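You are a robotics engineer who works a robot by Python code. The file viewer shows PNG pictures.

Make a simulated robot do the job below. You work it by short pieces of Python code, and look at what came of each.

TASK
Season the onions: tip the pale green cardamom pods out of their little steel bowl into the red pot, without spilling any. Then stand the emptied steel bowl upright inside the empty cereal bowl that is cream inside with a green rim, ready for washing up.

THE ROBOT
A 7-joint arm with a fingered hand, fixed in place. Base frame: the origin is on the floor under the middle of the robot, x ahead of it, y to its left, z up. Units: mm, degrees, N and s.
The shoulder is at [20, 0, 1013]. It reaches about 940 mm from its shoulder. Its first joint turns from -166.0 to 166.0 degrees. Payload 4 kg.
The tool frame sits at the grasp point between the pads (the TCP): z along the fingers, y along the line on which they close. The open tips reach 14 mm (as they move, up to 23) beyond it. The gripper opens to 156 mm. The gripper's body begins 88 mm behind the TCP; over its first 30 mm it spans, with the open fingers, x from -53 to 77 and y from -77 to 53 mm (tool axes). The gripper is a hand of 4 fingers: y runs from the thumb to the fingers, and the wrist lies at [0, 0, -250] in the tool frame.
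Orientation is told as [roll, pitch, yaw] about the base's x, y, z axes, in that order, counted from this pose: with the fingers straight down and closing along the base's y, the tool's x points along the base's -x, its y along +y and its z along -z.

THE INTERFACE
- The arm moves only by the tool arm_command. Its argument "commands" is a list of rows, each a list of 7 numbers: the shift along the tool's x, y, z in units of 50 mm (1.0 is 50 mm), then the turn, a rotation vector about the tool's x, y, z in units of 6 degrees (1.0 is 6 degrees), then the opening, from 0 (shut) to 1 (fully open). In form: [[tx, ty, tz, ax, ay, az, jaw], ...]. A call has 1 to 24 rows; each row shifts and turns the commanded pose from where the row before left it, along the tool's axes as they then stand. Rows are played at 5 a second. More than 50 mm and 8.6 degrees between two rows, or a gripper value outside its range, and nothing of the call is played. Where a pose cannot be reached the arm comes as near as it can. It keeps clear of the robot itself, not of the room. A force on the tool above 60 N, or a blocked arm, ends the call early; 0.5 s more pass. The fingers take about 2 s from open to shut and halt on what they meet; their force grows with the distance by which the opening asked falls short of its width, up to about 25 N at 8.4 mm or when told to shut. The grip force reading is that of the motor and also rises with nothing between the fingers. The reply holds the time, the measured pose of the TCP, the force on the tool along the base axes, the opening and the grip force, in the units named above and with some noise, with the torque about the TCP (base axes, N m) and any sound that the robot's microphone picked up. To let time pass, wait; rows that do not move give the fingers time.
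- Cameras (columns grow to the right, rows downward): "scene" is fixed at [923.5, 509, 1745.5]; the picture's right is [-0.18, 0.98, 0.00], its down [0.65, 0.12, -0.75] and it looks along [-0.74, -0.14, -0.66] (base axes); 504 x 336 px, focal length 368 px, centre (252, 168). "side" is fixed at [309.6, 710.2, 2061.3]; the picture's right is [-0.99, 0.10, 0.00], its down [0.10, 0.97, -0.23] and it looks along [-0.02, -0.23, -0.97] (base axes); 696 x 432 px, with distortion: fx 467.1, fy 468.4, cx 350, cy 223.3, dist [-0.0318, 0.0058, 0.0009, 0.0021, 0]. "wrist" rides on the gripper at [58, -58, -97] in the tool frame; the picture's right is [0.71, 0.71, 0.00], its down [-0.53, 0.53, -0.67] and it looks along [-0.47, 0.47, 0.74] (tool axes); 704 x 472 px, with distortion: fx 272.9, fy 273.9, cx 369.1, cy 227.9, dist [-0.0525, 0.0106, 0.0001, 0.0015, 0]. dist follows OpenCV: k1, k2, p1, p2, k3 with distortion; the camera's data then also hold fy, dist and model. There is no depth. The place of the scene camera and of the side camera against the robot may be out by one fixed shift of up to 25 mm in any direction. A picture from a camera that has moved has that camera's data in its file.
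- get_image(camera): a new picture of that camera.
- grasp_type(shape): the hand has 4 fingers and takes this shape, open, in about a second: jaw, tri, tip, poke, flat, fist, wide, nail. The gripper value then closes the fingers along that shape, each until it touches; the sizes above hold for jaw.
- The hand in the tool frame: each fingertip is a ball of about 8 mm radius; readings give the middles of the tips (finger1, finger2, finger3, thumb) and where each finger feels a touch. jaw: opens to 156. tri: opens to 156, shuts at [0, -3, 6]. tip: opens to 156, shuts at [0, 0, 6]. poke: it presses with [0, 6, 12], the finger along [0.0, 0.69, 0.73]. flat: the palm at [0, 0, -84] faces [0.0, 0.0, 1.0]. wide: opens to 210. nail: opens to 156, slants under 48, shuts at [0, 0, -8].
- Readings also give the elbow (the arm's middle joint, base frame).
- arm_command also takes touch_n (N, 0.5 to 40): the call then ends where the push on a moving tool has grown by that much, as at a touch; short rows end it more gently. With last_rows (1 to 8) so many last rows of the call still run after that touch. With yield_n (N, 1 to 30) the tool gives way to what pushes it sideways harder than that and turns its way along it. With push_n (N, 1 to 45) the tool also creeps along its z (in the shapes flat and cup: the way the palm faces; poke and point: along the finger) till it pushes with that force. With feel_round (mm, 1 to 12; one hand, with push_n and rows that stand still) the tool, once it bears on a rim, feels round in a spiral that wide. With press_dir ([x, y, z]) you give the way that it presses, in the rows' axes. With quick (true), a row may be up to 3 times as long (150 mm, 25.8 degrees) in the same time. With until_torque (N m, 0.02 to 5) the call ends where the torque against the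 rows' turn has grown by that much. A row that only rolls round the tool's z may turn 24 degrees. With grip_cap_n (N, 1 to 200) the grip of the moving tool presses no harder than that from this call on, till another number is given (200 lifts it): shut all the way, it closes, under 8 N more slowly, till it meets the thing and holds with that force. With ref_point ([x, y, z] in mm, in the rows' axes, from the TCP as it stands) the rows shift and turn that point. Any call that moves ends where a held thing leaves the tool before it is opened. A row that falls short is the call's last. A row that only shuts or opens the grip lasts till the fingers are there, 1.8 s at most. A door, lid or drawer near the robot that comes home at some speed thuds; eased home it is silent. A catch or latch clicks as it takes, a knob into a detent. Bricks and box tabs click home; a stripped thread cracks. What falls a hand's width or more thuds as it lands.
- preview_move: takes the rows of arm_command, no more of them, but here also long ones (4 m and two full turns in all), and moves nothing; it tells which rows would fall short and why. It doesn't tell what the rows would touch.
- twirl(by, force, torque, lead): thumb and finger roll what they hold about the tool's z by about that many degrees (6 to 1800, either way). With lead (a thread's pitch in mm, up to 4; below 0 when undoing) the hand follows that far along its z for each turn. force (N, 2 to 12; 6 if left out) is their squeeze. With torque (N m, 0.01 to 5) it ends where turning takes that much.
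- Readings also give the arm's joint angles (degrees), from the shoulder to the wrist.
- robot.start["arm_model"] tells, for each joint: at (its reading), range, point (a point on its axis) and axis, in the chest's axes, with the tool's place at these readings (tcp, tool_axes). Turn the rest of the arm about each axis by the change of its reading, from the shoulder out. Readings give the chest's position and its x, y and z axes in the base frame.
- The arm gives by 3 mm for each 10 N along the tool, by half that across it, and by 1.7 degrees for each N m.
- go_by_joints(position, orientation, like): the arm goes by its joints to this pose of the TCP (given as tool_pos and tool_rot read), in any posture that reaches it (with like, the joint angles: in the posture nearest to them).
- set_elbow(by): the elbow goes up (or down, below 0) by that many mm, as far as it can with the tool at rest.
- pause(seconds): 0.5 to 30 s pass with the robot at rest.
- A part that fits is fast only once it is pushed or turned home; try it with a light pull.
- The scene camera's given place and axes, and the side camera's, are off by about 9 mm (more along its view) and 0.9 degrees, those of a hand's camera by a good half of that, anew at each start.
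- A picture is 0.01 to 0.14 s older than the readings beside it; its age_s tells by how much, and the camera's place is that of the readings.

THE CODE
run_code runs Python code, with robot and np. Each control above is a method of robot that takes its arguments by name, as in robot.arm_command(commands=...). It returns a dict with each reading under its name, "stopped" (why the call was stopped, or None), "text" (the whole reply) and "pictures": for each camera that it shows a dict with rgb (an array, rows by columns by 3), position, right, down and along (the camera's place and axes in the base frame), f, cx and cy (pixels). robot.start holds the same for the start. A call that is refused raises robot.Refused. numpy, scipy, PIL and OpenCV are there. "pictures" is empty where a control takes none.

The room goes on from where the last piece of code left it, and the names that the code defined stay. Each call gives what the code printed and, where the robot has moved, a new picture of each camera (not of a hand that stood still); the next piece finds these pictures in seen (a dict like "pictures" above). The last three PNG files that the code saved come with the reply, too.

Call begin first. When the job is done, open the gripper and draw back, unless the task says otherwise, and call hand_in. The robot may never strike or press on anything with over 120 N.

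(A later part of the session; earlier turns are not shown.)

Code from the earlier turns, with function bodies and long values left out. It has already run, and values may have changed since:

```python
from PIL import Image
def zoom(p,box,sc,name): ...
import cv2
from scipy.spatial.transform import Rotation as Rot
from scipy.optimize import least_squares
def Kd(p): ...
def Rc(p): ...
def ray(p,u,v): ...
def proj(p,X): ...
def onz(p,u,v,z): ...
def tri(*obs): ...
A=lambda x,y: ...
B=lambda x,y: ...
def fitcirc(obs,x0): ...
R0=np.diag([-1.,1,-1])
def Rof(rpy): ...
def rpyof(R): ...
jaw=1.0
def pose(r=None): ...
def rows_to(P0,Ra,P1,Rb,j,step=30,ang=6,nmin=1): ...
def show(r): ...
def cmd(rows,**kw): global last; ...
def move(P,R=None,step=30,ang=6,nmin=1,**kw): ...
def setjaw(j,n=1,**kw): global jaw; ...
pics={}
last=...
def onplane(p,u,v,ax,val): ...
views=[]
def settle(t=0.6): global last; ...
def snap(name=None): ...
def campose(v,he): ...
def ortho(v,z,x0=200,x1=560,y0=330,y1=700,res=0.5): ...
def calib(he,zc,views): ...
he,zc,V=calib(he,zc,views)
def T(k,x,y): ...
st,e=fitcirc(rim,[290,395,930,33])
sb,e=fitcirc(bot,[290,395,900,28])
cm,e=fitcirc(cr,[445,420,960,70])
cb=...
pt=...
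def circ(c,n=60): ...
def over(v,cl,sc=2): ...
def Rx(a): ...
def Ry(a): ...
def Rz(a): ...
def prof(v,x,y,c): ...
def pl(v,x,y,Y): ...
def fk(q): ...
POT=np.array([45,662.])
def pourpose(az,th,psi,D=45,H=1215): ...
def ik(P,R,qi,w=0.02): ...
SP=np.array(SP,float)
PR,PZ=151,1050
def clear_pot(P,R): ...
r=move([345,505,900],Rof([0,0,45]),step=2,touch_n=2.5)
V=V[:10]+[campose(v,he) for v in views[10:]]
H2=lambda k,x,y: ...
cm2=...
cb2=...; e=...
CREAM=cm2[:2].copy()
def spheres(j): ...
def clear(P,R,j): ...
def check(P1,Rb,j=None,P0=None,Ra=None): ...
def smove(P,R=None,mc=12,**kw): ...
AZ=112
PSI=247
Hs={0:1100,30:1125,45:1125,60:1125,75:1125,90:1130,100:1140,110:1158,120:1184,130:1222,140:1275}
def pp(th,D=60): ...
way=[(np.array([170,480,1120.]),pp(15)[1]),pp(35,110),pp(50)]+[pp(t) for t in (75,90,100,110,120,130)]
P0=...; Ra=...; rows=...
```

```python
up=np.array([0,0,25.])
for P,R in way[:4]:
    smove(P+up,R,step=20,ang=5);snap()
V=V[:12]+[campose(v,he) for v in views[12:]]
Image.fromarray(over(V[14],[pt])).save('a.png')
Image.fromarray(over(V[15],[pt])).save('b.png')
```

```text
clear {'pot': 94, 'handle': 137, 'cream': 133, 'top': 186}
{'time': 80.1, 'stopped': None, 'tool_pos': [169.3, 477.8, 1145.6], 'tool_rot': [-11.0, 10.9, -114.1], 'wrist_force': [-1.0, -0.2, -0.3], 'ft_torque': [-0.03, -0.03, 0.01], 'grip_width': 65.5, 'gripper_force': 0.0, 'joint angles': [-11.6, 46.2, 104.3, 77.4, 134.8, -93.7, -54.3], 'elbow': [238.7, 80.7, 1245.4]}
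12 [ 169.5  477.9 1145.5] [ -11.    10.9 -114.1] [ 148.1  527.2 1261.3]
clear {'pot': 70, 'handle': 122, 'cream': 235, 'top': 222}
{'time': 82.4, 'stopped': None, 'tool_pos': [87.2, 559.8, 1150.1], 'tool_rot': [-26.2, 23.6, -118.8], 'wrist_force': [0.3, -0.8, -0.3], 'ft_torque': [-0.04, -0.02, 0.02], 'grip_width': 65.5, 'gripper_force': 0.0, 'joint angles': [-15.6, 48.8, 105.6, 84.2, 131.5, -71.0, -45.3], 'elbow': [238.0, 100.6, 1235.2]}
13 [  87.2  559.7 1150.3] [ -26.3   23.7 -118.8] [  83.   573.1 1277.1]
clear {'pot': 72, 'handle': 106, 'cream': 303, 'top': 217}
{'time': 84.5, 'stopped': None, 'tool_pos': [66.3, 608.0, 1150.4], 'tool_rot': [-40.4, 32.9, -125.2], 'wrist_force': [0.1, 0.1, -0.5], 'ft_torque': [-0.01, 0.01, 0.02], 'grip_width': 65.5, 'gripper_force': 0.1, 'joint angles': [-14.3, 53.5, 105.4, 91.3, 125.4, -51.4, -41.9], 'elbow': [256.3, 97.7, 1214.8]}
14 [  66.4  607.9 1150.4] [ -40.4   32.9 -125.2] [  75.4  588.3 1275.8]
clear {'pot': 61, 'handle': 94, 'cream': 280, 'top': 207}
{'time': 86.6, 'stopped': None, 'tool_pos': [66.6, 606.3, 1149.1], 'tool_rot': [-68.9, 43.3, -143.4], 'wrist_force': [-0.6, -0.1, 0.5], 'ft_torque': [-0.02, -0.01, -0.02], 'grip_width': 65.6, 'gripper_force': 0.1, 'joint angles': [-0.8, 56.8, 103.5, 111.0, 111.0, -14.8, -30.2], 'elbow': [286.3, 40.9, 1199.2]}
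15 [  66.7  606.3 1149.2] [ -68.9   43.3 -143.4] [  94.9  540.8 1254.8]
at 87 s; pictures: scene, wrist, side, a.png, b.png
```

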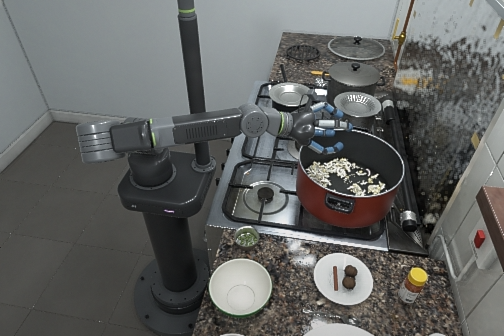

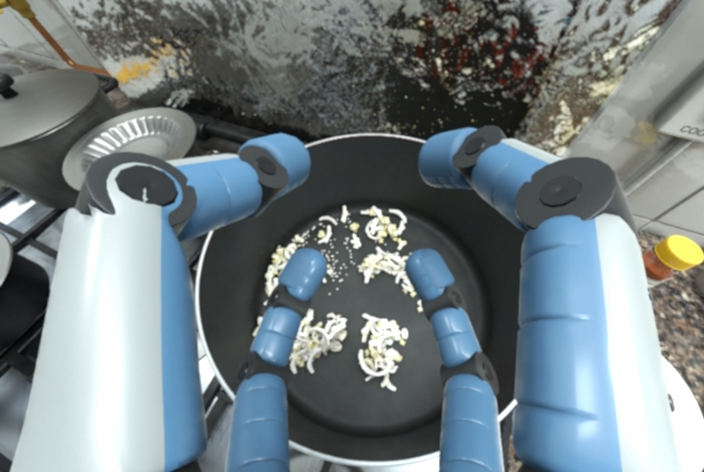

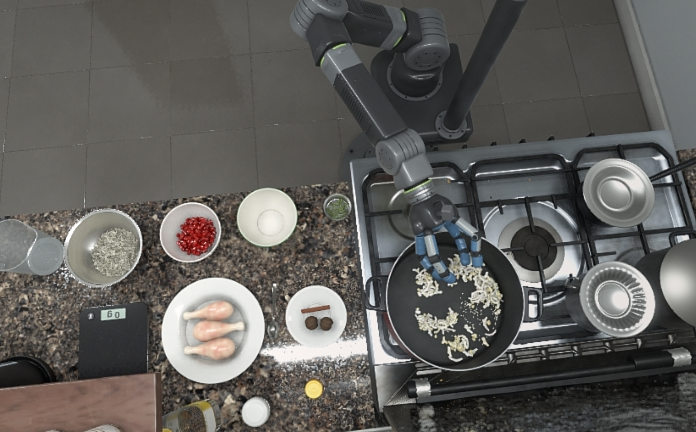

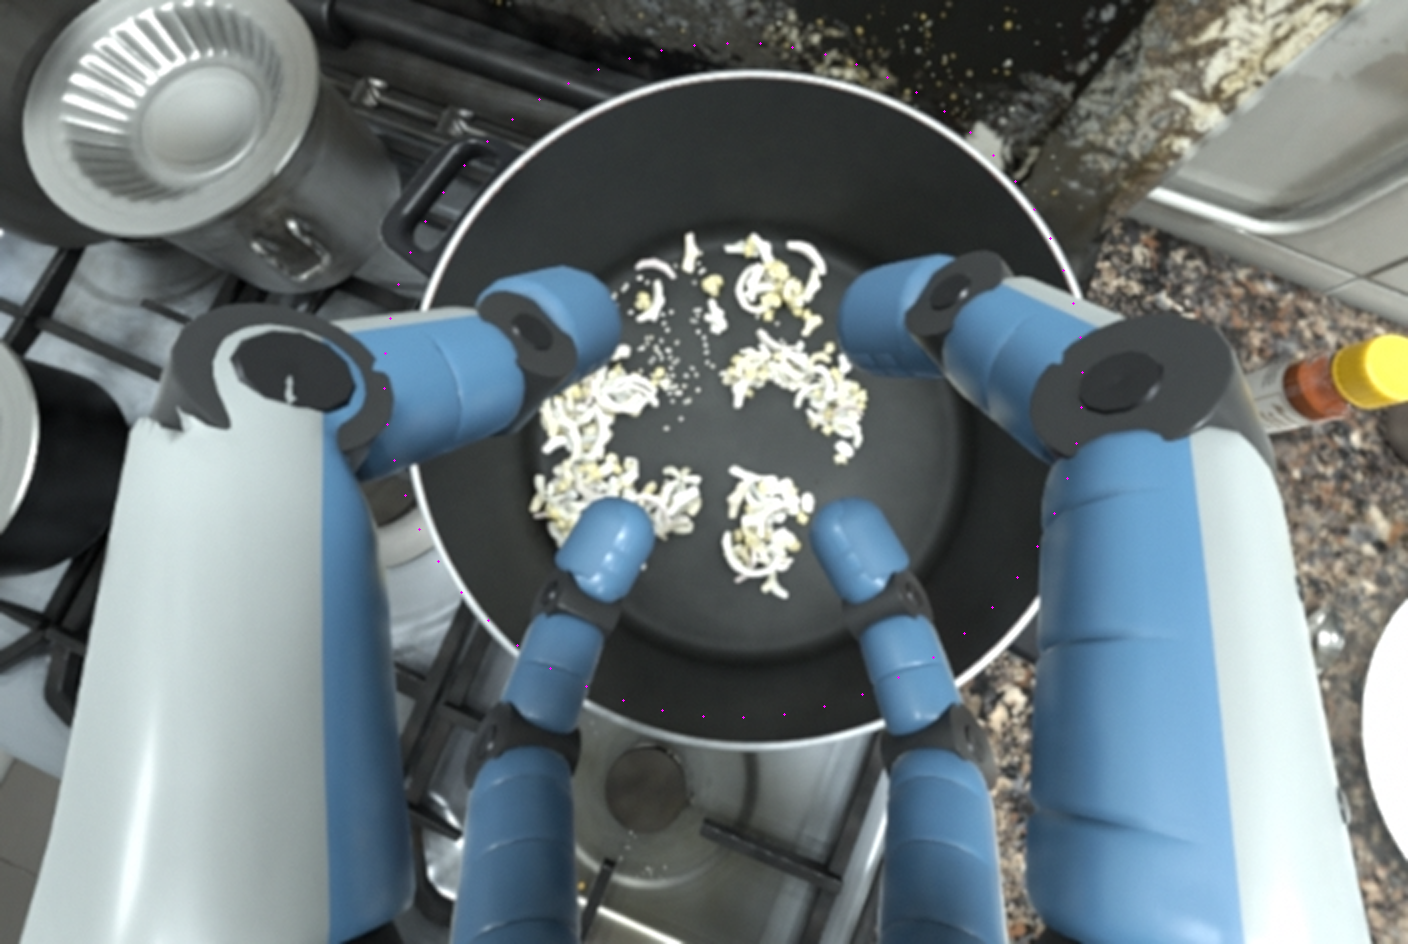

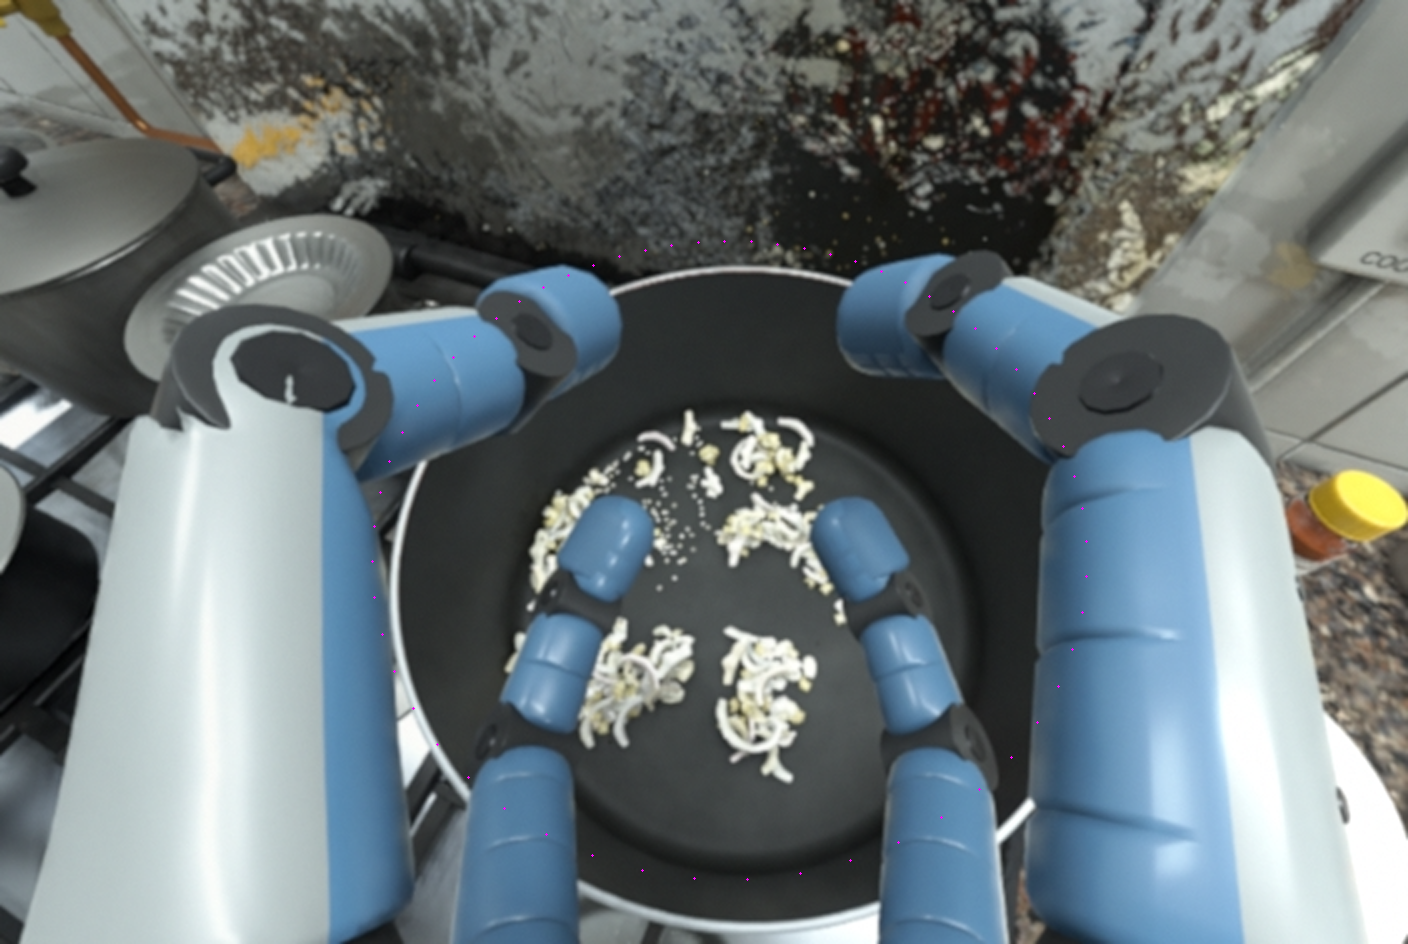

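```python
ob=[H2(14,*p) for p in [(755,73),(600,108),(470,220),(425,300),(417,480),(470,600),(620,718),(750,747),(860,730),(1000,650),(1075,285),(990,165),(880,95)]]+[H2(15,*p) for p in [(745,270),(620,292),(420,470),(394,600),(425,730),(600,893),(750,927),(870,910),(1015,820)]]
for z in [1040,1045,1050,1055]:
    o=least_squares(lambda x:[np.linalg.norm(onz(*q,z)[:2]-x[:2])-x[2] for q in ob],[45,650,150]);print(z,o.x,o.fun.std())
# joint fit with the low views, in pixels
low=[(V[2],278,415),(V[2],370,385),(V[2],320,389),(V[2],440,391),(V[2],370,441),(V[2],310,435),(V[2],440,436),(V[5],411,436),(V[5],330,416),(V[5],390,422),(V[5],330,456),(V[5],290,417),H2(11,722,828),H2(11,620,770),H2(11,420,752),H2(11,620,864)]
def f(x):
    C=circ(x,720);return [np.linalg.norm(proj(v,C)-[u,w],axis=1).min() for v,u,w in ob+low]
o=least_squares(f,[50,648,1048,150],diff_step=1e-3);print(o.x,np.round(o.fun,1))
pt=o.x;POT=pt[:2].copy();PR=pt[3];PZ=pt[2]+2
for t in (90,100,110,120,130):
    P,R=pp(t);smove(P+up,R,step=20,ang=5)
    if t in(110,):pics['sc%d'%t]=robot.get_image(camera='scene')['pictures']['scene']
```

```text
1040 [ 58.17 655.57 153.77] 1.9811763481278615
1045 [ 58.87 653.64 150.46] 2.264453311975309
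1050 [ 59.57 651.72 147.15] 2.599251548769738
1055 [ 60.26 649.79 143.85] 2.9681452001748174
[  58.9   651.08 1052.05  146.11] [2.  1.5 0.5 1.9 0.5 0.4 1.7 0.8 1.4 0.8 1.8 1.9 2.9 4.8 5.2 2.6 0.8 1.2 1.3 1.6 0.8 1.6 3.  1.4 0.9 2.6 1.4 2.1 2.6 1.9 0.4 3.8 1.  2.3 0.7 1.3 0.4
 0.7]
clear {'pot': 50, 'handle': 88, 'cream': 227, 'top': 200}
{'time': 88.5, 'stopped': None, 'tool_pos': [81.3, 595.1, 1156.1], 'tool_rot': [-90.2, 44.8, -157.7], 'wrist_force': [-0.3, -0.6, -1.1], 'ft_torque': [-0.02, -0.02, 0.01], 'grip_width': 65.6, 'gripper_force': 0.1, 'joint angles': [5.3, 44.7, 92.1, 118.1, 114.8, 19.1, -28.3], 'elbow': [252.3, 15.2, 1245.6]}
clear {'pot': 48, 'handle': 88, 'cream': 205, 'top': 167}
{'time': 89.4, 'stopped': None, 'tool_pos': [81.6, 595.6, 1163.8], 'tool_rot': [-103.9, 44.1, -168.0], 'wrist_force': [0.3, 0.4, 0.3], 'ft_torque': [-0.02, 0.02, 0.04], 'grip_width': 65.6, 'gripper_force': 0.0, 'joint angles': [1.7, 44.4, 86.0, 119.9, 123.3, 33.6, -38.3], 'elbow': [249.2, 29.5, 1244.7]}
clear {'pot': 46, 'handle': 87, 'cream': 193, 'top': 141}
{'time': 90.5, 'stopped': None, 'tool_pos': [80.0, 594.7, 1184.0], 'tool_rot': [-117.3, 41.9, -177.2], 'wrist_force': [-0.1, 0.2, 0.1], 'ft_torque': [0.03, -0.04, -0.01], 'grip_width': 65.6, 'gripper_force': 0.1, 'joint angles': [-2.2, 50.3, 84.1, 119.4, 124.7, 42.6, -45.9], 'elbow': [270.7, 47.3, 1220.0]}
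clear {'pot': 46, 'handle': 97, 'cream': 190, 'top': 126}
{'time': 91.6, 'stopped': None, 'tool_pos': [83.0, 597.1, 1210.9], 'tool_rot': [-129.4, 37.7, 175.4], 'wrist_force': [-0.3, 0.6, 1.2], 'ft_torque': [-0.01, -0.01, 0.0], 'grip_width': 65.6, 'gripper_force': 0.1, 'joint angles': [-6.1, 60.7, 85.8, 116.7, 122.5, 46.5, -53.0], 'elbow': [300.1, 65.1, 1170.7]}
clear {'pot': 38, 'handle': 113, 'cream': 189, 'top': 127}
{'time': 92.6, 'stopped': None, 'tool_pos': [80.7, 593.5, 1243.5], 'tool_rot': [-139.7, 32.7, 169.2], 'wrist_force': [0.2, -0.4, 0.1], 'ft_torque': [0.04, 0.02, 0.03], 'grip_width': 65.6, 'gripper_force': 0.1, 'joint angles': [-10.0, 71.6, 90.4, 113.7, 118.3, 48.0, -59.4], 'elbow': [318.2, 91.3, 1117.2]}
at 93 s; pictures: scene, wrist, side
```

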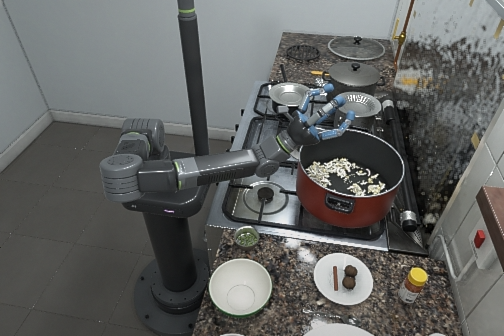

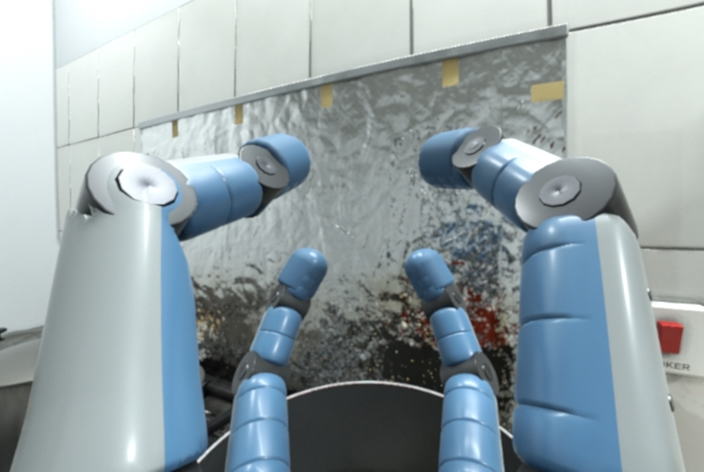

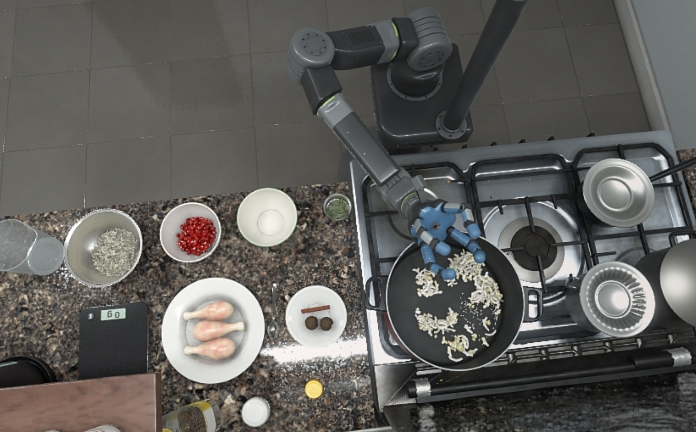

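```python
for P,R in [pp(120),pp(110),pp(90),pp(50),pp(35,110),(np.array([190,470,1120.]),pp(12)[1])]:
    smove(P+up,R,step=25,ang=6)
RG=Rof([0,0,225])
smove([286,395,1090],RG,step=25)
setjaw(0.58)
smove([286.3,392.4,975],RG,step=20)
def fine(P,R,tol=0.7,n=4,**kw):
    for i in range(n):
        settle(0.5);P0,Ra=pose()
        if np.linalg.norm(P0-P)<tol and np.degrees(Rot.from_matrix(Ra.T@R).magnitude())<0.3:break
        cmd(rows_to(P0,Ra,np.array(P,float),R,jaw,5,2),**kw)
    settle(0.5);show(last)
fine(np.array([286.3,392.4,975]),RG)
v=campose(snap(),he);V.append(v)
Image.fromarray(over(v,[st,sb])).save('a.png')
```

```text
clear {'pot': 37, 'handle': 112, 'cream': 190, 'top': 124}
{'time': 93.6, 'stopped': None, 'tool_pos': [82.3, 595.3, 1208.4], 'tool_rot': [-129.2, 37.9, 175.7], 'wrist_force': [0.6, -0.2, 0.5], 'ft_torque': [-0.01, 0.0, -0.02], 'grip_width': 65.6, 'gripper_force': 0.0, 'joint angles': [-5.4, 71.8, 91.6, 116.8, 119.8, 37.5, -59.9], 'elbow': [322.4, 67.7, 1114.6]}
clear {'pot': 46, 'handle': 95, 'cream': 188, 'top': 126}
{'time': 94.4, 'stopped': None, 'tool_pos': [81.0, 595.4, 1182.7], 'tool_rot': [-117.4, 41.3, -176.9], 'wrist_force': [-0.2, -0.4, 1.1], 'ft_torque': [0.02, -0.01, -0.01], 'grip_width': 65.6, 'gripper_force': 0.1, 'joint angles': [-1.8, 66.1, 91.9, 119.2, 125.8, 30.9, -59.4], 'elbow': [315.0, 46.6, 1145.0]}
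clear {'pot': 45, 'handle': 88, 'cream': 193, 'top': 140}
{'time': 95.7, 'stopped': None, 'tool_pos': [80.6, 597.7, 1158.0], 'tool_rot': [-89.9, 45.2, -157.8], 'wrist_force': [0.9, -0.3, 0.3], 'ft_torque': [-0.03, 0.02, 0.01], 'grip_width': 65.6, 'gripper_force': 0.0, 'joint angles': [3.6, 56.2, 97.2, 117.6, 131.0, 9.6, -52.8], 'elbow': [290.0, 18.9, 1199.9]}
clear {'pot': 53, 'handle': 90, 'cream': 229, 'top': 202}
{'time': 97.6, 'stopped': None, 'tool_pos': [82.6, 593.5, 1150.1], 'tool_rot': [-39.9, 32.7, -125.2], 'wrist_force': [0.3, -0.1, 0.8], 'ft_torque': [-0.02, 0.02, 0.03], 'grip_width': 65.6, 'gripper_force': 0.0, 'joint angles': [-7.6, 45.0, 101.2, 93.1, 140.4, -46.1, -50.9], 'elbow': [237.6, 66.5, 1248.2]}
clear {'pot': 67, 'handle': 106, 'cream': 291, 'top': 217}
{'time': 98.7, 'stopped': None, 'tool_pos': [99.4, 550.5, 1149.9], 'tool_rot': [-26.6, 24.2, -118.9], 'wrist_force': [-0.9, -0.9, -0.1], 'ft_torque': [-0.01, 0.0, 0.0], 'grip_width': 65.6, 'gripper_force': 0.1, 'joint angles': [-9.4, 42.6, 102.3, 86.4, 141.2, -65.9, -51.3], 'elbow': [226.9, 70.2, 1258.0]}
clear {'pot': 66, 'handle': 121, 'cream': 221, 'top': 221}
{'time': 100.3, 'stopped': None, 'tool_pos': [187.6, 468.7, 1143.4], 'tool_rot': [-8.6, 8.2, -113.8], 'wrist_force': [0.0, -0.4, 0.3], 'ft_torque': [-0.02, 0.03, -0.01], 'grip_width': 65.6, 'gripper_force': 0.1, 'joint angles': [-11.3, 40.6, 96.2, 74.6, 141.3, -94.4, -60.7], 'elbow': [217.0, 78.7, 1261.0]}
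clear {'pot': 90, 'handle': 136, 'cream': 126, 'top': 177}
{'time': 101.9, 'stopped': None, 'tool_pos': [288.1, 395.6, 1093.7], 'tool_rot': [0.0, 0.0, -134.6], 'wrist_force': [0.2, 0.5, 0.0], 'ft_torque': [0.01, -0.02, -0.01], 'grip_width': 65.6, 'gripper_force': 0.1, 'joint angles': [-1.6, 39.6, 89.2, 78.8, 139.9, -98.1, -51.5], 'elbow': [229.8, 46.5, 1266.5]}
clear {'pot': 115, 'handle': 114, 'cream': 48, 'top': 62}
{'time': 104.5, 'stopped': None, 'tool_pos': [286.6, 393.3, 971.2], 'tool_rot': [0.0, 0.1, -135.1], 'wrist_force': [-0.9, 0.8, 0.4], 'ft_torque': [0.0, 0.0, 0.02], 'grip_width': 90.6, 'gripper_force': 0.0, 'joint angles': [2.0, 44.4, 85.2, 95.8, 135.2, -82.5, -46.2], 'elbow': [252.4, 27.8, 1244.8]}
{'time': 109.4, 'stopped': None, 'tool_pos': [287.0, 392.8, 971.5], 'tool_rot': [0.1, 0.1, -135.0], 'wrist_force': [0.2, -1.0, -0.5], 'ft_torque': [0.01, -0.02, 0.01], 'grip_width': 90.6, 'gripper_force': 0.0, 'joint angles': [2.2, 44.4, 85.3, 95.9, 135.2, -82.5, -46.3], 'elbow': [251.5, 28.7, 1246.8]}
16 [287.  392.8 971.6] [   0.1    0.1 -135. ] [ 287.2  474.6 1068.8]
at 110 s; pictures: scene, wrist, side, a.png
```

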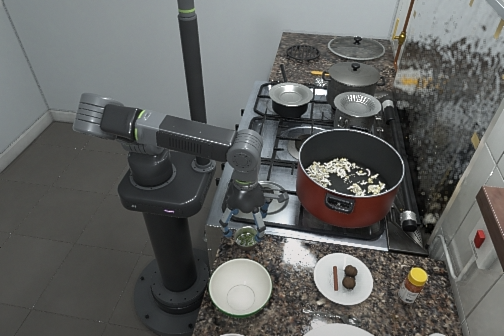

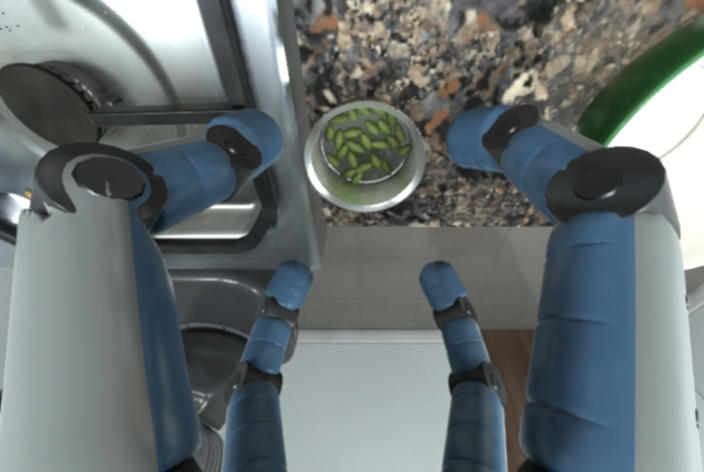

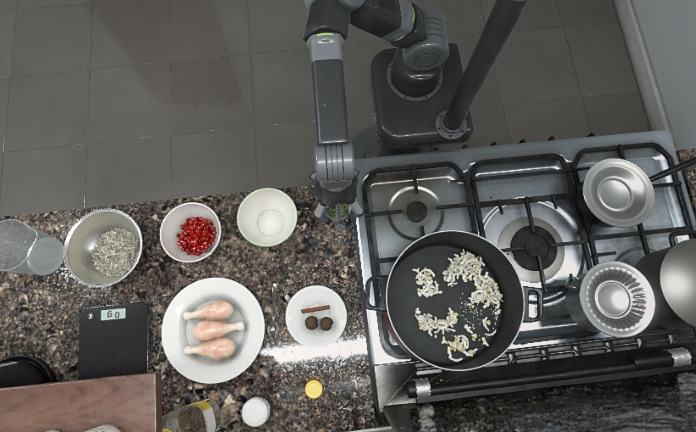

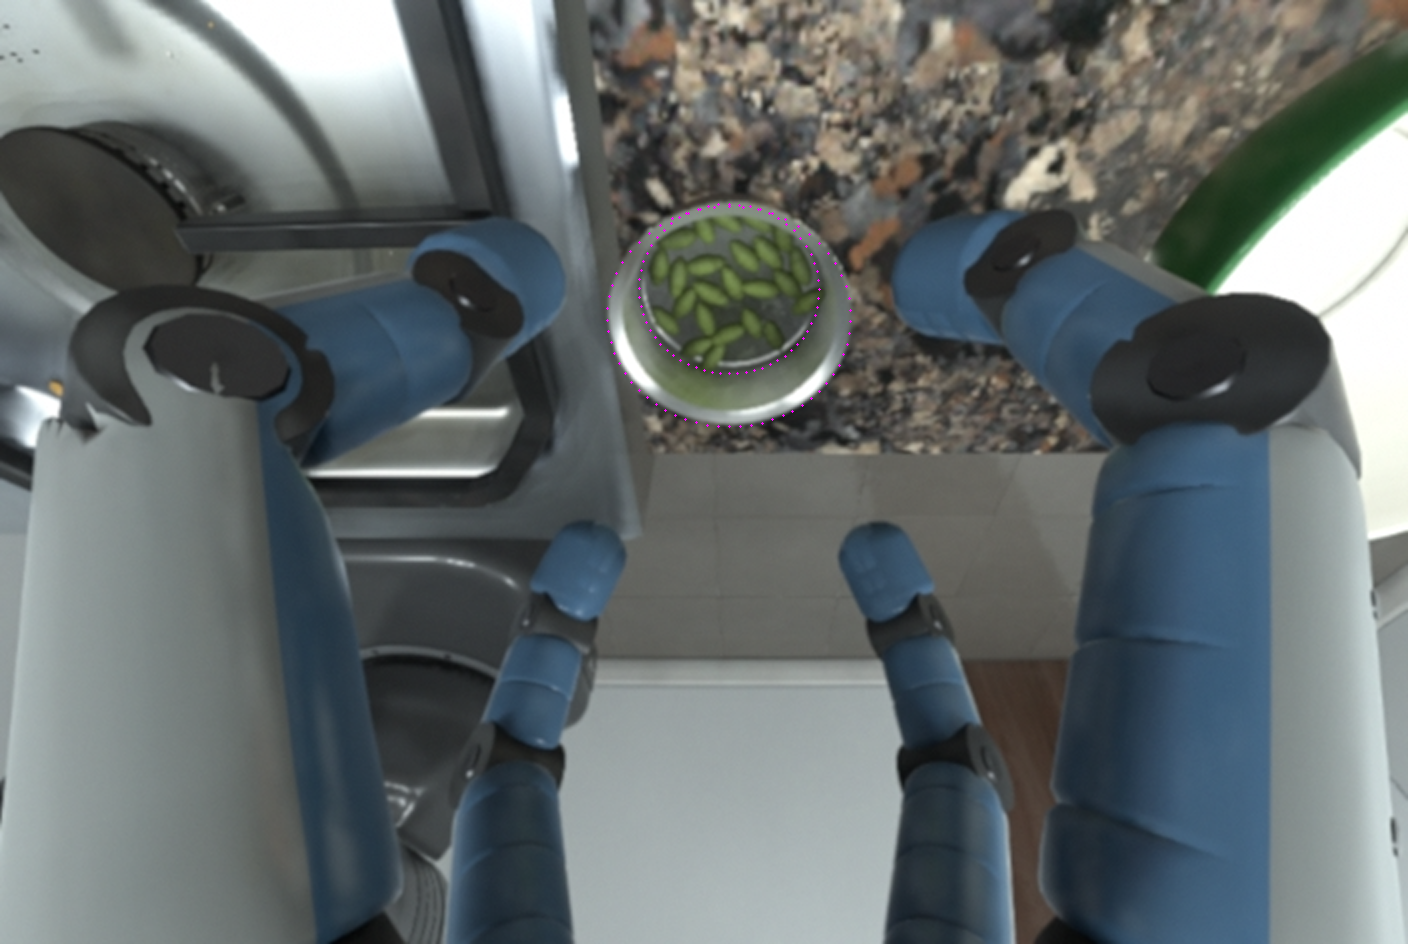

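```python
for dz in [2,2,2,-2,-2,-2,-2,-2,-2,-2,-2]:
    r=cmd([[0,0,-dz/50,0,0,0,jaw]]);a=r['tool_pos'];settle(0.6);print(dz,a,last['tool_pos'],last['tool_rot'],last['joint angles'])
```

```text
2 [285.7, 391.4, 974.3] [286.1, 392.0, 975.3] [0.1, 0.1, -135.1] [2.2, 44.2, 85.5, 95.6, 135.4, -82.8, -46.5]
2 [286.5, 392.2, 975.9] [286.6, 392.2, 976.3] [0.1, 0.1, -135.1] [2.3, 44.1, 85.7, 95.4, 135.5, -83.1, -46.5]
2 [285.7, 392.9, 980.4] [285.8, 392.8, 980.5] [0.1, 0.1, -135.0] [2.3, 44.0, 85.9, 95.1, 135.7, -83.4, -46.7]
-2 [286.5, 392.5, 979.4] [286.3, 393.4, 977.2] [0.1, 0.1, -135.1] [2.3, 44.2, 85.7, 95.4, 135.5, -83.1, -46.6]
-2 [288.1, 391.1, 976.5] [288.0, 391.1, 976.3] [0.1, 0.1, -135.0] [2.3, 44.3, 85.5, 95.6, 135.4, -82.8, -46.5]
-2 [286.3, 390.6, 973.4] [286.3, 390.8, 973.3] [0.1, 0.1, -135.1] [2.4, 44.3, 85.5, 95.9, 135.3, -82.6, -46.4]
-2 [286.7, 391.9, 970.7] [286.7, 391.9, 970.6] [0.1, 0.1, -135.0] [2.4, 44.4, 85.3, 96.2, 135.2, -82.3, -46.3]
-2 [287.2, 390.4, 969.4] [287.2, 390.4, 969.3] [0.1, 0.1, -135.0] [2.4, 44.5, 85.2, 96.4, 135.1, -82.1, -46.3]
-2 [287.1, 392.2, 966.9] [287.0, 392.2, 966.8] [0.1, 0.0, -135.0] [2.1, 44.7, 85.0, 96.4, 134.9, -81.9, -46.1]
-2 [287.9, 391.4, 965.7] [287.9, 391.3, 965.9] [0.1, 0.1, -135.0] [2.4, 44.7, 85.0, 96.7, 134.9, -81.7, -46.1]
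-2 [286.7, 391.1, 964.3] [286.7, 391.1, 964.1] [0.1, 0.0, -135.0] [2.3, 44.8, 84.9, 96.9, 134.8, -81.5, -46.1]
at 123 s; pictures: scene, wrist, side
```

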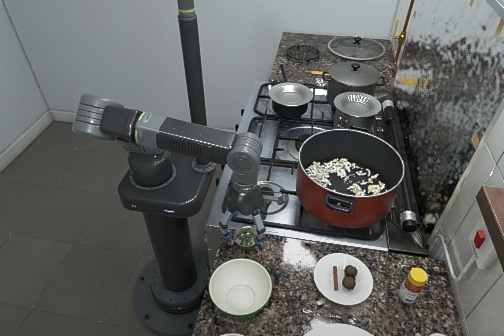

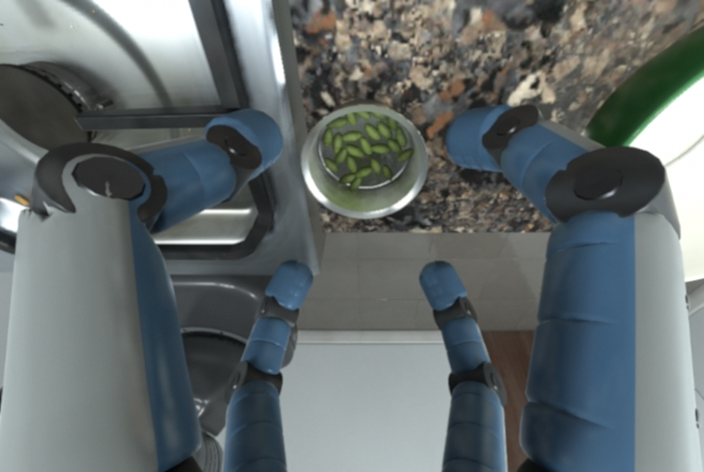

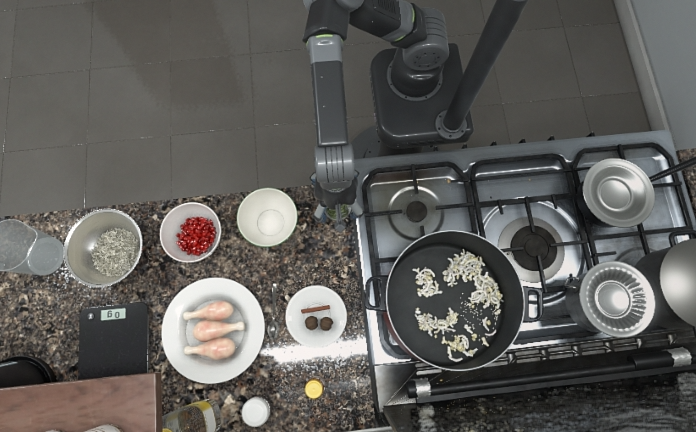

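```python
CP=np.array([286.8,391.8,963.4]);CR=Rof([0.1,0.07,-135.03])
def go(P,R=None,step=20,ang=5,mc=12,nmin=1,**kw):
    global CP,CR
    R=CR if R is None else R;P=np.array(P,float)
    m=check(P,R,P0=CP,Ra=CR);print('clear',m);assert min(m.values())>=mc
    r=cmd(rows_to(CP,CR,P,R,jaw,step,ang,nmin),**kw);show(r)
    if r['stopped']: CP,CR=pose()
    else: CP,CR=P,R
    return r
r=go([286.3,392.4,921.5],RG,step=4,mc=5,touch_n=4)
print(settle()['text'])
v=campose(snap(),he);V.append(v)
Image.fromarray(over(v,[st,sb])).save('a.png')
```

```text
clear {'pot': 114, 'handle': 109, 'cream': 41, 'top': 8}
{'time': 126.1, 'stopped': None, 'tool_pos': [286.5, 392.6, 920.8], 'tool_rot': [-0.3, -0.4, -135.0], 'wrist_force': [-0.2, -0.9, 0.4], 'ft_torque': [0.01, -0.01, 0.0], 'grip_width': 90.6, 'gripper_force': 0.2, 'joint angles': [1.0, 47.3, 81.4, 100.0, 132.2, -77.0, -44.5], 'elbow': [262.2, 35.4, 1230.3]}
time: 126.7
tool_pos: [286.6, 392.6, 920.8]
tool_rot: [-0.3, -0.4, -135.0]
wrist_force: [0.2, 0.3, 0.8]
mean force: [0.03, 0.29, -0.07]
ft_torque: [-0.04, 0.02, 0.01]
grip_width: 90.6
gripper_force: 0.0
shape: jaw
fingertips: [[53.0, 0.5, 6.3], [-0.2, 52.2, 7.6], [-52.8, 0.3, 7.1], [0.3, -53.9, 6.3]]
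joint angles: [1.0, 47.4, 81.4, 100.0, 132.2, -77.0, -44.5]
elbow: [262.4, 31.8, 1229.9]
chest position: [0.3, 0.1, 1013.3]
chest axes: [[1.0, 0.0, 0.0], [0.0, 1.0, 0.0], [0.0, 0.0, 1.0]]
17 [286.6 392.6 920.8] [  -0.3   -0.4 -135. ] [ 287.7  475.3 1019.4]
at 127 s; pictures: scene, wrist, side, a.png
```

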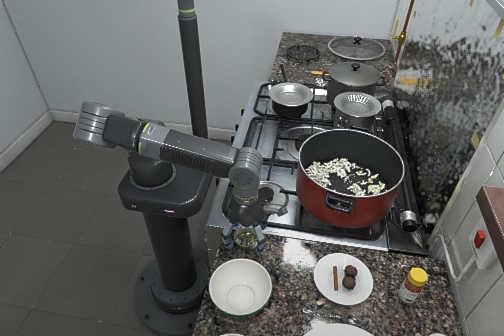

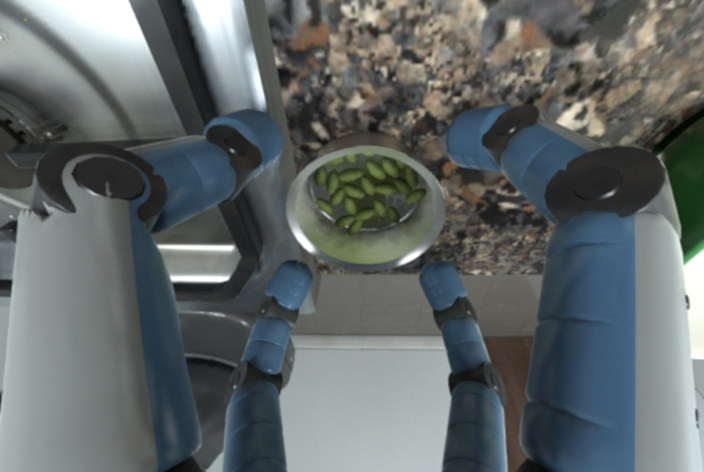

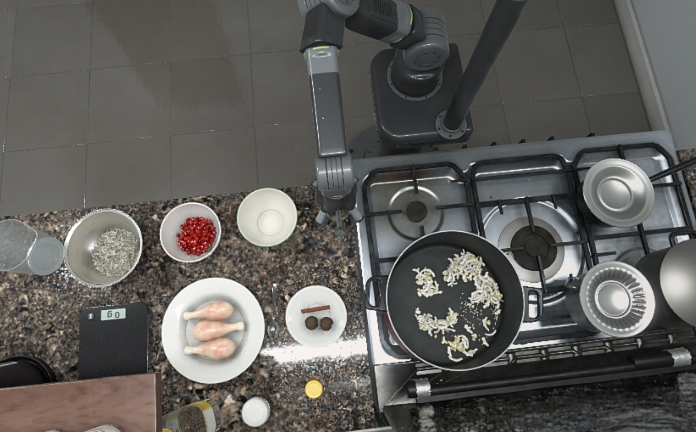

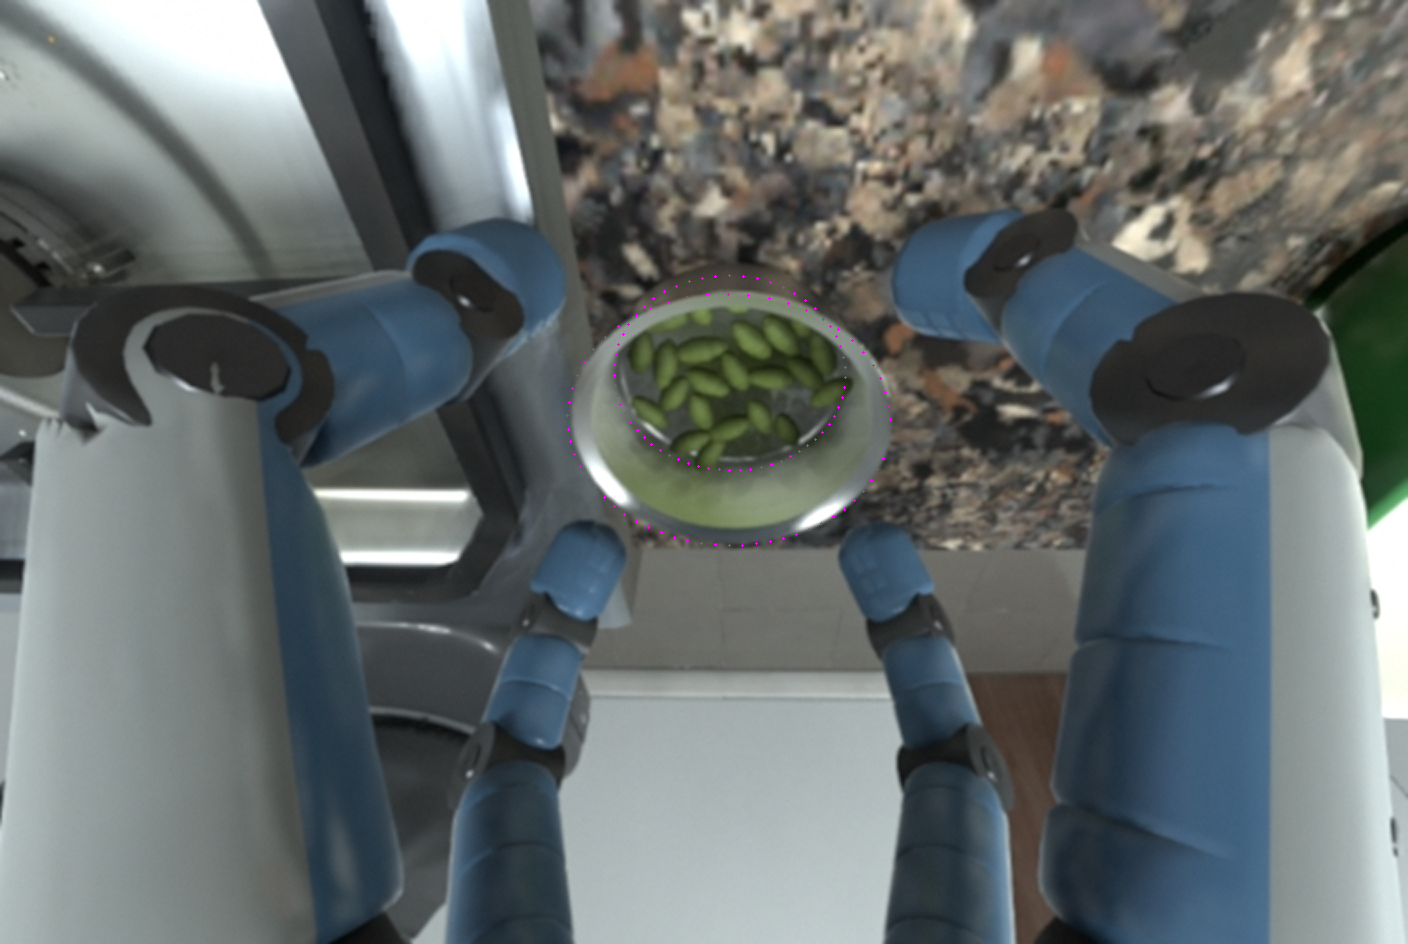

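```python
js=[0.54,0.50,0.47,0.445,0.42,0.395,0.37,0.345,0.32,0.32,0.32]
r=cmd([[0,0,0,0,0,0,j] for j in js],grip_cap_n=12);jaw=0.32
print(r['text']);print(settle()['text'])
```

```text
time: 130.5
tool_pos: [286.0, 393.7, 923.4]
tool_rot: [-0.1, -0.2, -135.0]
wrist_force: [-0.4, -0.6, 6.4]
mean force: [0.13, -0.46, 3.01]
ft_torque: [-0.01, -0.03, -0.01]
grip_width: 65.9
gripper_force: 5.1
shape: jaw
fingertips: [[39.0, -0.2, 5.0], [-0.4, 38.4, 5.6], [-38.9, 0.4, 5.2], [-0.5, -39.2, 5.6]]
touch: [[34.4, -0.3, 9.3], [-0.1, 33.1, 9.3], [-34.7, -1.1, 8.8], [-0.1, -35.3, 8.3]]
joint angles: [1.0, 47.2, 81.6, 99.8, 132.3, -77.3, -44.6]
elbow: [264.0, 30.5, 1227.1]
joints allow a turn about the tool's z of: [240.0, -140.0]
chest position: [0.2, 0.0, 1013.3]
chest axes: [[1.0, 0.0, 0.0001], [0.0, 1.0, 0.0001], [-0.0001, -0.0001, 1.0]]
time: 131.1
tool_pos: [286.0, 393.7, 923.4]
tool_rot: [-0.1, -0.2, -135.0]
wrist_force: [0.2, -0.2, 7.0]
mean force: [0.06, -0.61, 6.28]
ft_torque: [0.0, 0.01, 0.05]
grip_width: 65.8
gripper_force: 4.8
shape: jaw
fingertips: [[39.0, -0.2, 5.0], [-0.4, 38.4, 5.6], [-38.9, 0.4, 5.2], [-0.5, -39.2, 5.6]]
touch: [[33.2, 1.4, 8.9], [0.1, 32.9, 9.1], [-34.0, -1.8, 9.5], [0.2, -34.8, 9.3]]
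joint angles: [1.0, 47.2, 81.6, 99.8, 132.3, -77.3, -44.6]
elbow: [264.0, 30.5, 1227.1]
chest position: [0.3, 0.0, 1013.3]
chest axes: [[1.0, 0.0, 0.0001], [0.0, 1.0, 0.0001], [-0.0001, -0.0001, 1.0]]
at 131 s; pictures: scene, wrist, side
```

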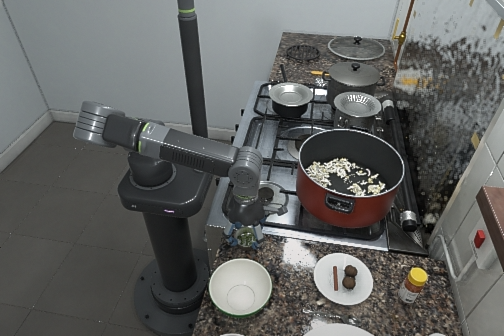

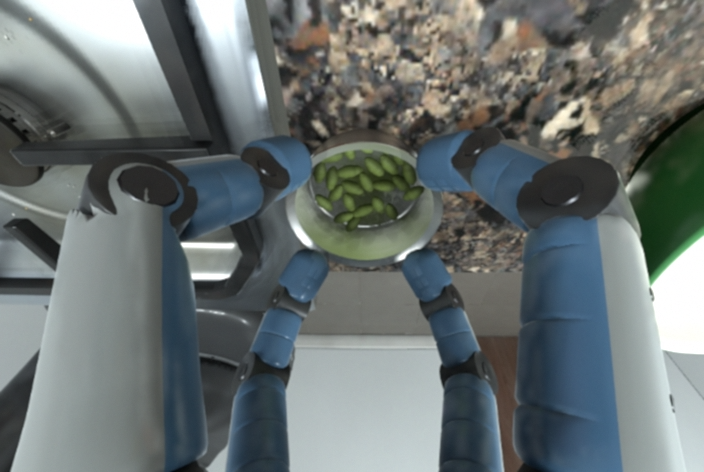

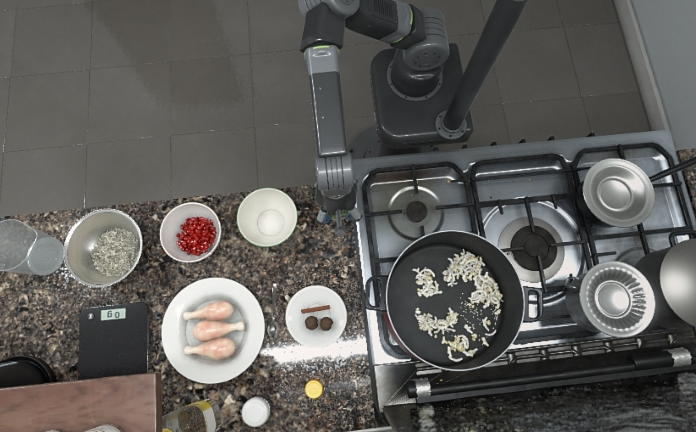

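```python
r=go([286.3,392.4,945],step=3,mc=5);print(settle()['text'])
p1=snap()
r=go([286.3,392.4,1000],step=8);print(settle(1.5)['text'])
p2=snap()
def cropb(p): return cv2.resize(p['rgb'][100:310,250:480],None,fx=3,fy=3,interpolation=cv2.INTER_CUBIC)
Image.fromarray(np.hstack([cropb(p1),cropb(p2)])).save('a.png')
```

```text
clear {'pot': 114, 'handle': 109, 'cream': 42, 'top': 8}
STOPPED time: 132.5
tool_pos: [287.3, 391.7, 929.7]
tool_rot: [-0.3, -0.5, -134.9]
wrist_force: [0.9, 0.8, -0.4]
ft_torque: [0.0, 0.01, 0.0]
grip_width: 49.5
gripper_force: 9.1
shape: jaw
fingertips: [[25.8, -0.4, 3.0], [1.0, 26.0, 3.3], [-26.2, 0.5, 4.2], [-0.2, -30.0, 5.0]]
joint angles: [1.4, 46.9, 82.1, 99.3, 132.8, -78.0, -44.9]
elbow: [262.0, 28.7, 1233.0]
joints allow a turn about the tool's z of: [240.0, -140.0]
chest position: [0.3, 0.1, 1013.3]
chest axes: [[1.0, 0.0, 0.0], [0.0, 1.0, 0.0], [0.0, 0.0, 1.0]]
stopped in row 5: the held thing left the tool; the commanded pose is now the measured one
{'time': 132.5, 'stopped': 'stopped in row 5: the held thing left the tool; the commanded pose is now the measured one', 'tool_pos': [287.3, 391.7, 929.7], 'tool_rot': [-0.3, -0.5, -134.9], 'wrist_force': [0.9, 0.8, -0.4], 'ft_torque': [0.0, 0.01, 0.0], 'grip_width': 49.5, 'gripper_force': 9.1, 'joint angles': [1.4, 46.9, 82.1, 99.3, 132.8, -78.0, -44.9], 'elbow': [262.0, 28.7, 1233.0]}
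time: 133.1
tool_pos: [287.2, 391.8, 929.7]
tool_rot: [-0.3, -0.5, -134.9]
wrist_force: [-0.5, 0.2, 1.3]
mean force: [-0.17, 0.03, 0.21]
ft_torque: [-0.02, 0.02, -0.01]
grip_width: 49.1
gripper_force: 0.2
shape: jaw
fingertips: [[31.7, -0.8, 6.3], [1.3, 30.8, 6.2], [-32.0, -0.1, 6.8], [-0.3, -31.8, 6.2]]
touch: [-, [-4.5, 30.8, 14.3], -, [5.6, -35.4, 15.2]]
joint angles: [1.4, 46.9, 82.1, 99.3, 132.8, -78.0, -44.9]
elbow: [262.0, 28.7, 1233.0]
chest position: [0.3, 0.1, 1013.3]
chest axes: [[1.0, 0.0, 0.0], [0.0, 1.0, 0.0], [0.0, 0.0, 1.0]]
18 [287.3 391.9 930. ] [  -0.3   -0.5 -134.9] [ 288.   474.6 1027.6]
clear {'pot': 115, 'handle': 110, 'cream': 42, 'top': 16}
{'time': 136.0, 'stopped': None, 'tool_pos': [285.4, 392.7, 1001.2], 'tool_rot': [-0.3, -0.5, -134.9], 'wrist_force': [0.8, -0.1, 1.1], 'ft_torque': [0.0, 0.0, -0.04], 'grip_width': 50.5, 'gripper_force': 0.0, 'joint angles': [1.9, 43.2, 86.9, 92.6, 137.2, -86.1, -47.4], 'elbow': [247.7, 30.9, 1249.9]}
time: 137.5
tool_pos: [285.3, 392.7, 1001.2]
tool_rot: [-0.3, -0.5, -134.9]
wrist_force: [0.5, -0.1, -0.5]
mean force: [-0.15, 0.2, -0.11]
ft_torque: [0.02, -0.03, 0.01]
grip_width: 50.5
gripper_force: 0.1
shape: jaw
fingertips: [[31.7, -0.8, 6.3], [0.4, 32.2, 7.0], [-32.5, 0.0, 5.2], [-0.1, -33.2, 5.8]]
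joint angles: [1.9, 43.2, 86.9, 92.6, 137.2, -86.1, -47.4]
elbow: [247.7, 30.9, 1249.9]
chest position: [0.3, 0.1, 1013.3]
chest axes: [[1.0, 0.0, 0.0], [0.0, 1.0, 0.0], [0.0, 0.0, 1.0]]
19 [ 285.3  392.7 1001.2] [  -0.3   -0.5 -134.9] [ 285.2  475.8 1098.2]
at 138 s; pictures: scene, wrist, side, a.png
```

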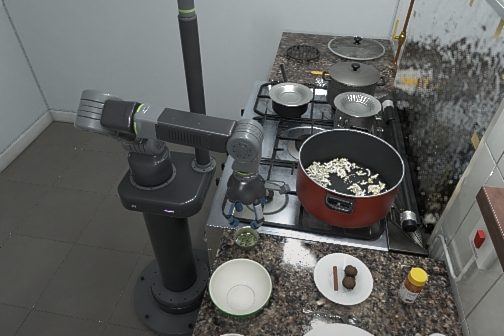

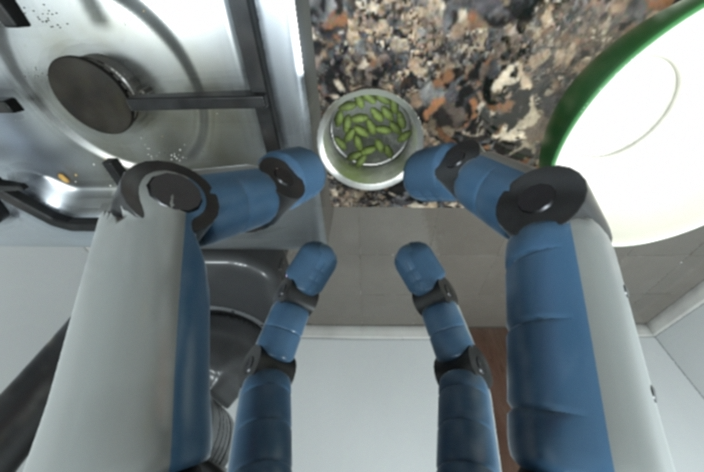

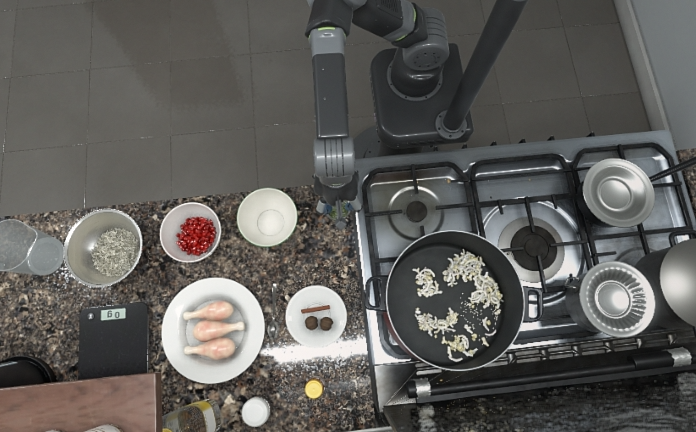

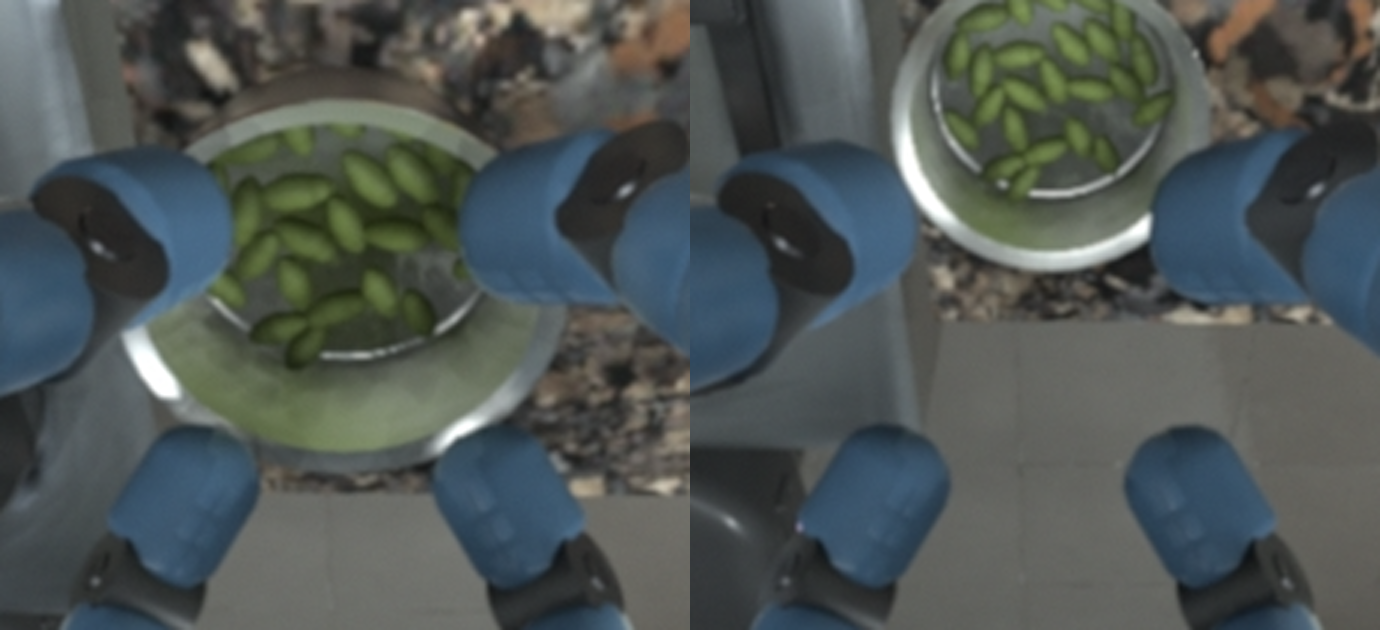

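```python
he[2]+=9.3
V=[campose(v,he) for v in views]
for c in (st,sb,cm,cb): c[2]-=9.3
zc-=9.3
def clear(P,R,j):
    S=spheres(j);C=P+S[:,:3]@R.T;r=S[:,3]
    def cyl(c,rad,zt,hollow=False):
        dr=np.linalg.norm(C[:,:2]-c,axis=1)-rad
        if not hollow: dr=np.maximum(dr,0)
        return (np.hypot(dr,np.maximum(0,C[:,2]-zt))-r).min()
    return dict(pot=cyl(POT,PR,PZ,True),handle=cyl(POT+[165,0],50,1035),cream=cyl(CREAM,76,958),top=(C[:,2]-r).min()-888.5)
print(proj(campose({**views[0],'tp':np.zeros(3),'tr':np.zeros(3)},he),np.array([[32,0,6],[0,32,6],[-32,0,6],[0,-32,6]])@R0.T))
setjaw(0.56)
go([286.3,392.4,945],RG,step=10)
v=campose(snap(),he)
Image.fromarray(over(v,[st,sb],3)[200:1000,600:1600]).save('a.png')
```

```text
[[422.03 177.59]
 [409.52 255.89]
 [319.56 255.32]
 [306.96 176.75]]
clear {'pot': 114, 'handle': 110, 'cream': 44, 'top': 42}
{'time': 140.7, 'stopped': None, 'tool_pos': [284.1, 394.6, 944.2], 'tool_rot': [0.1, -0.1, -135.1], 'wrist_force': [0.3, -0.1, -0.3], 'ft_torque': [-0.02, 0.0, 0.0], 'grip_width': 86.4, 'gripper_force': 0.1, 'joint angles': [1.4, 45.7, 83.2, 98.6, 133.5, -79.3, -44.8], 'elbow': [257.5, 31.5, 1237.6]}
20 [284.2 394.5 944.2] [   0.    -0.1 -135.1] [ 283.9  477.3 1040.4]
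at 141 s; pictures: scene, wrist, side, a.png
```

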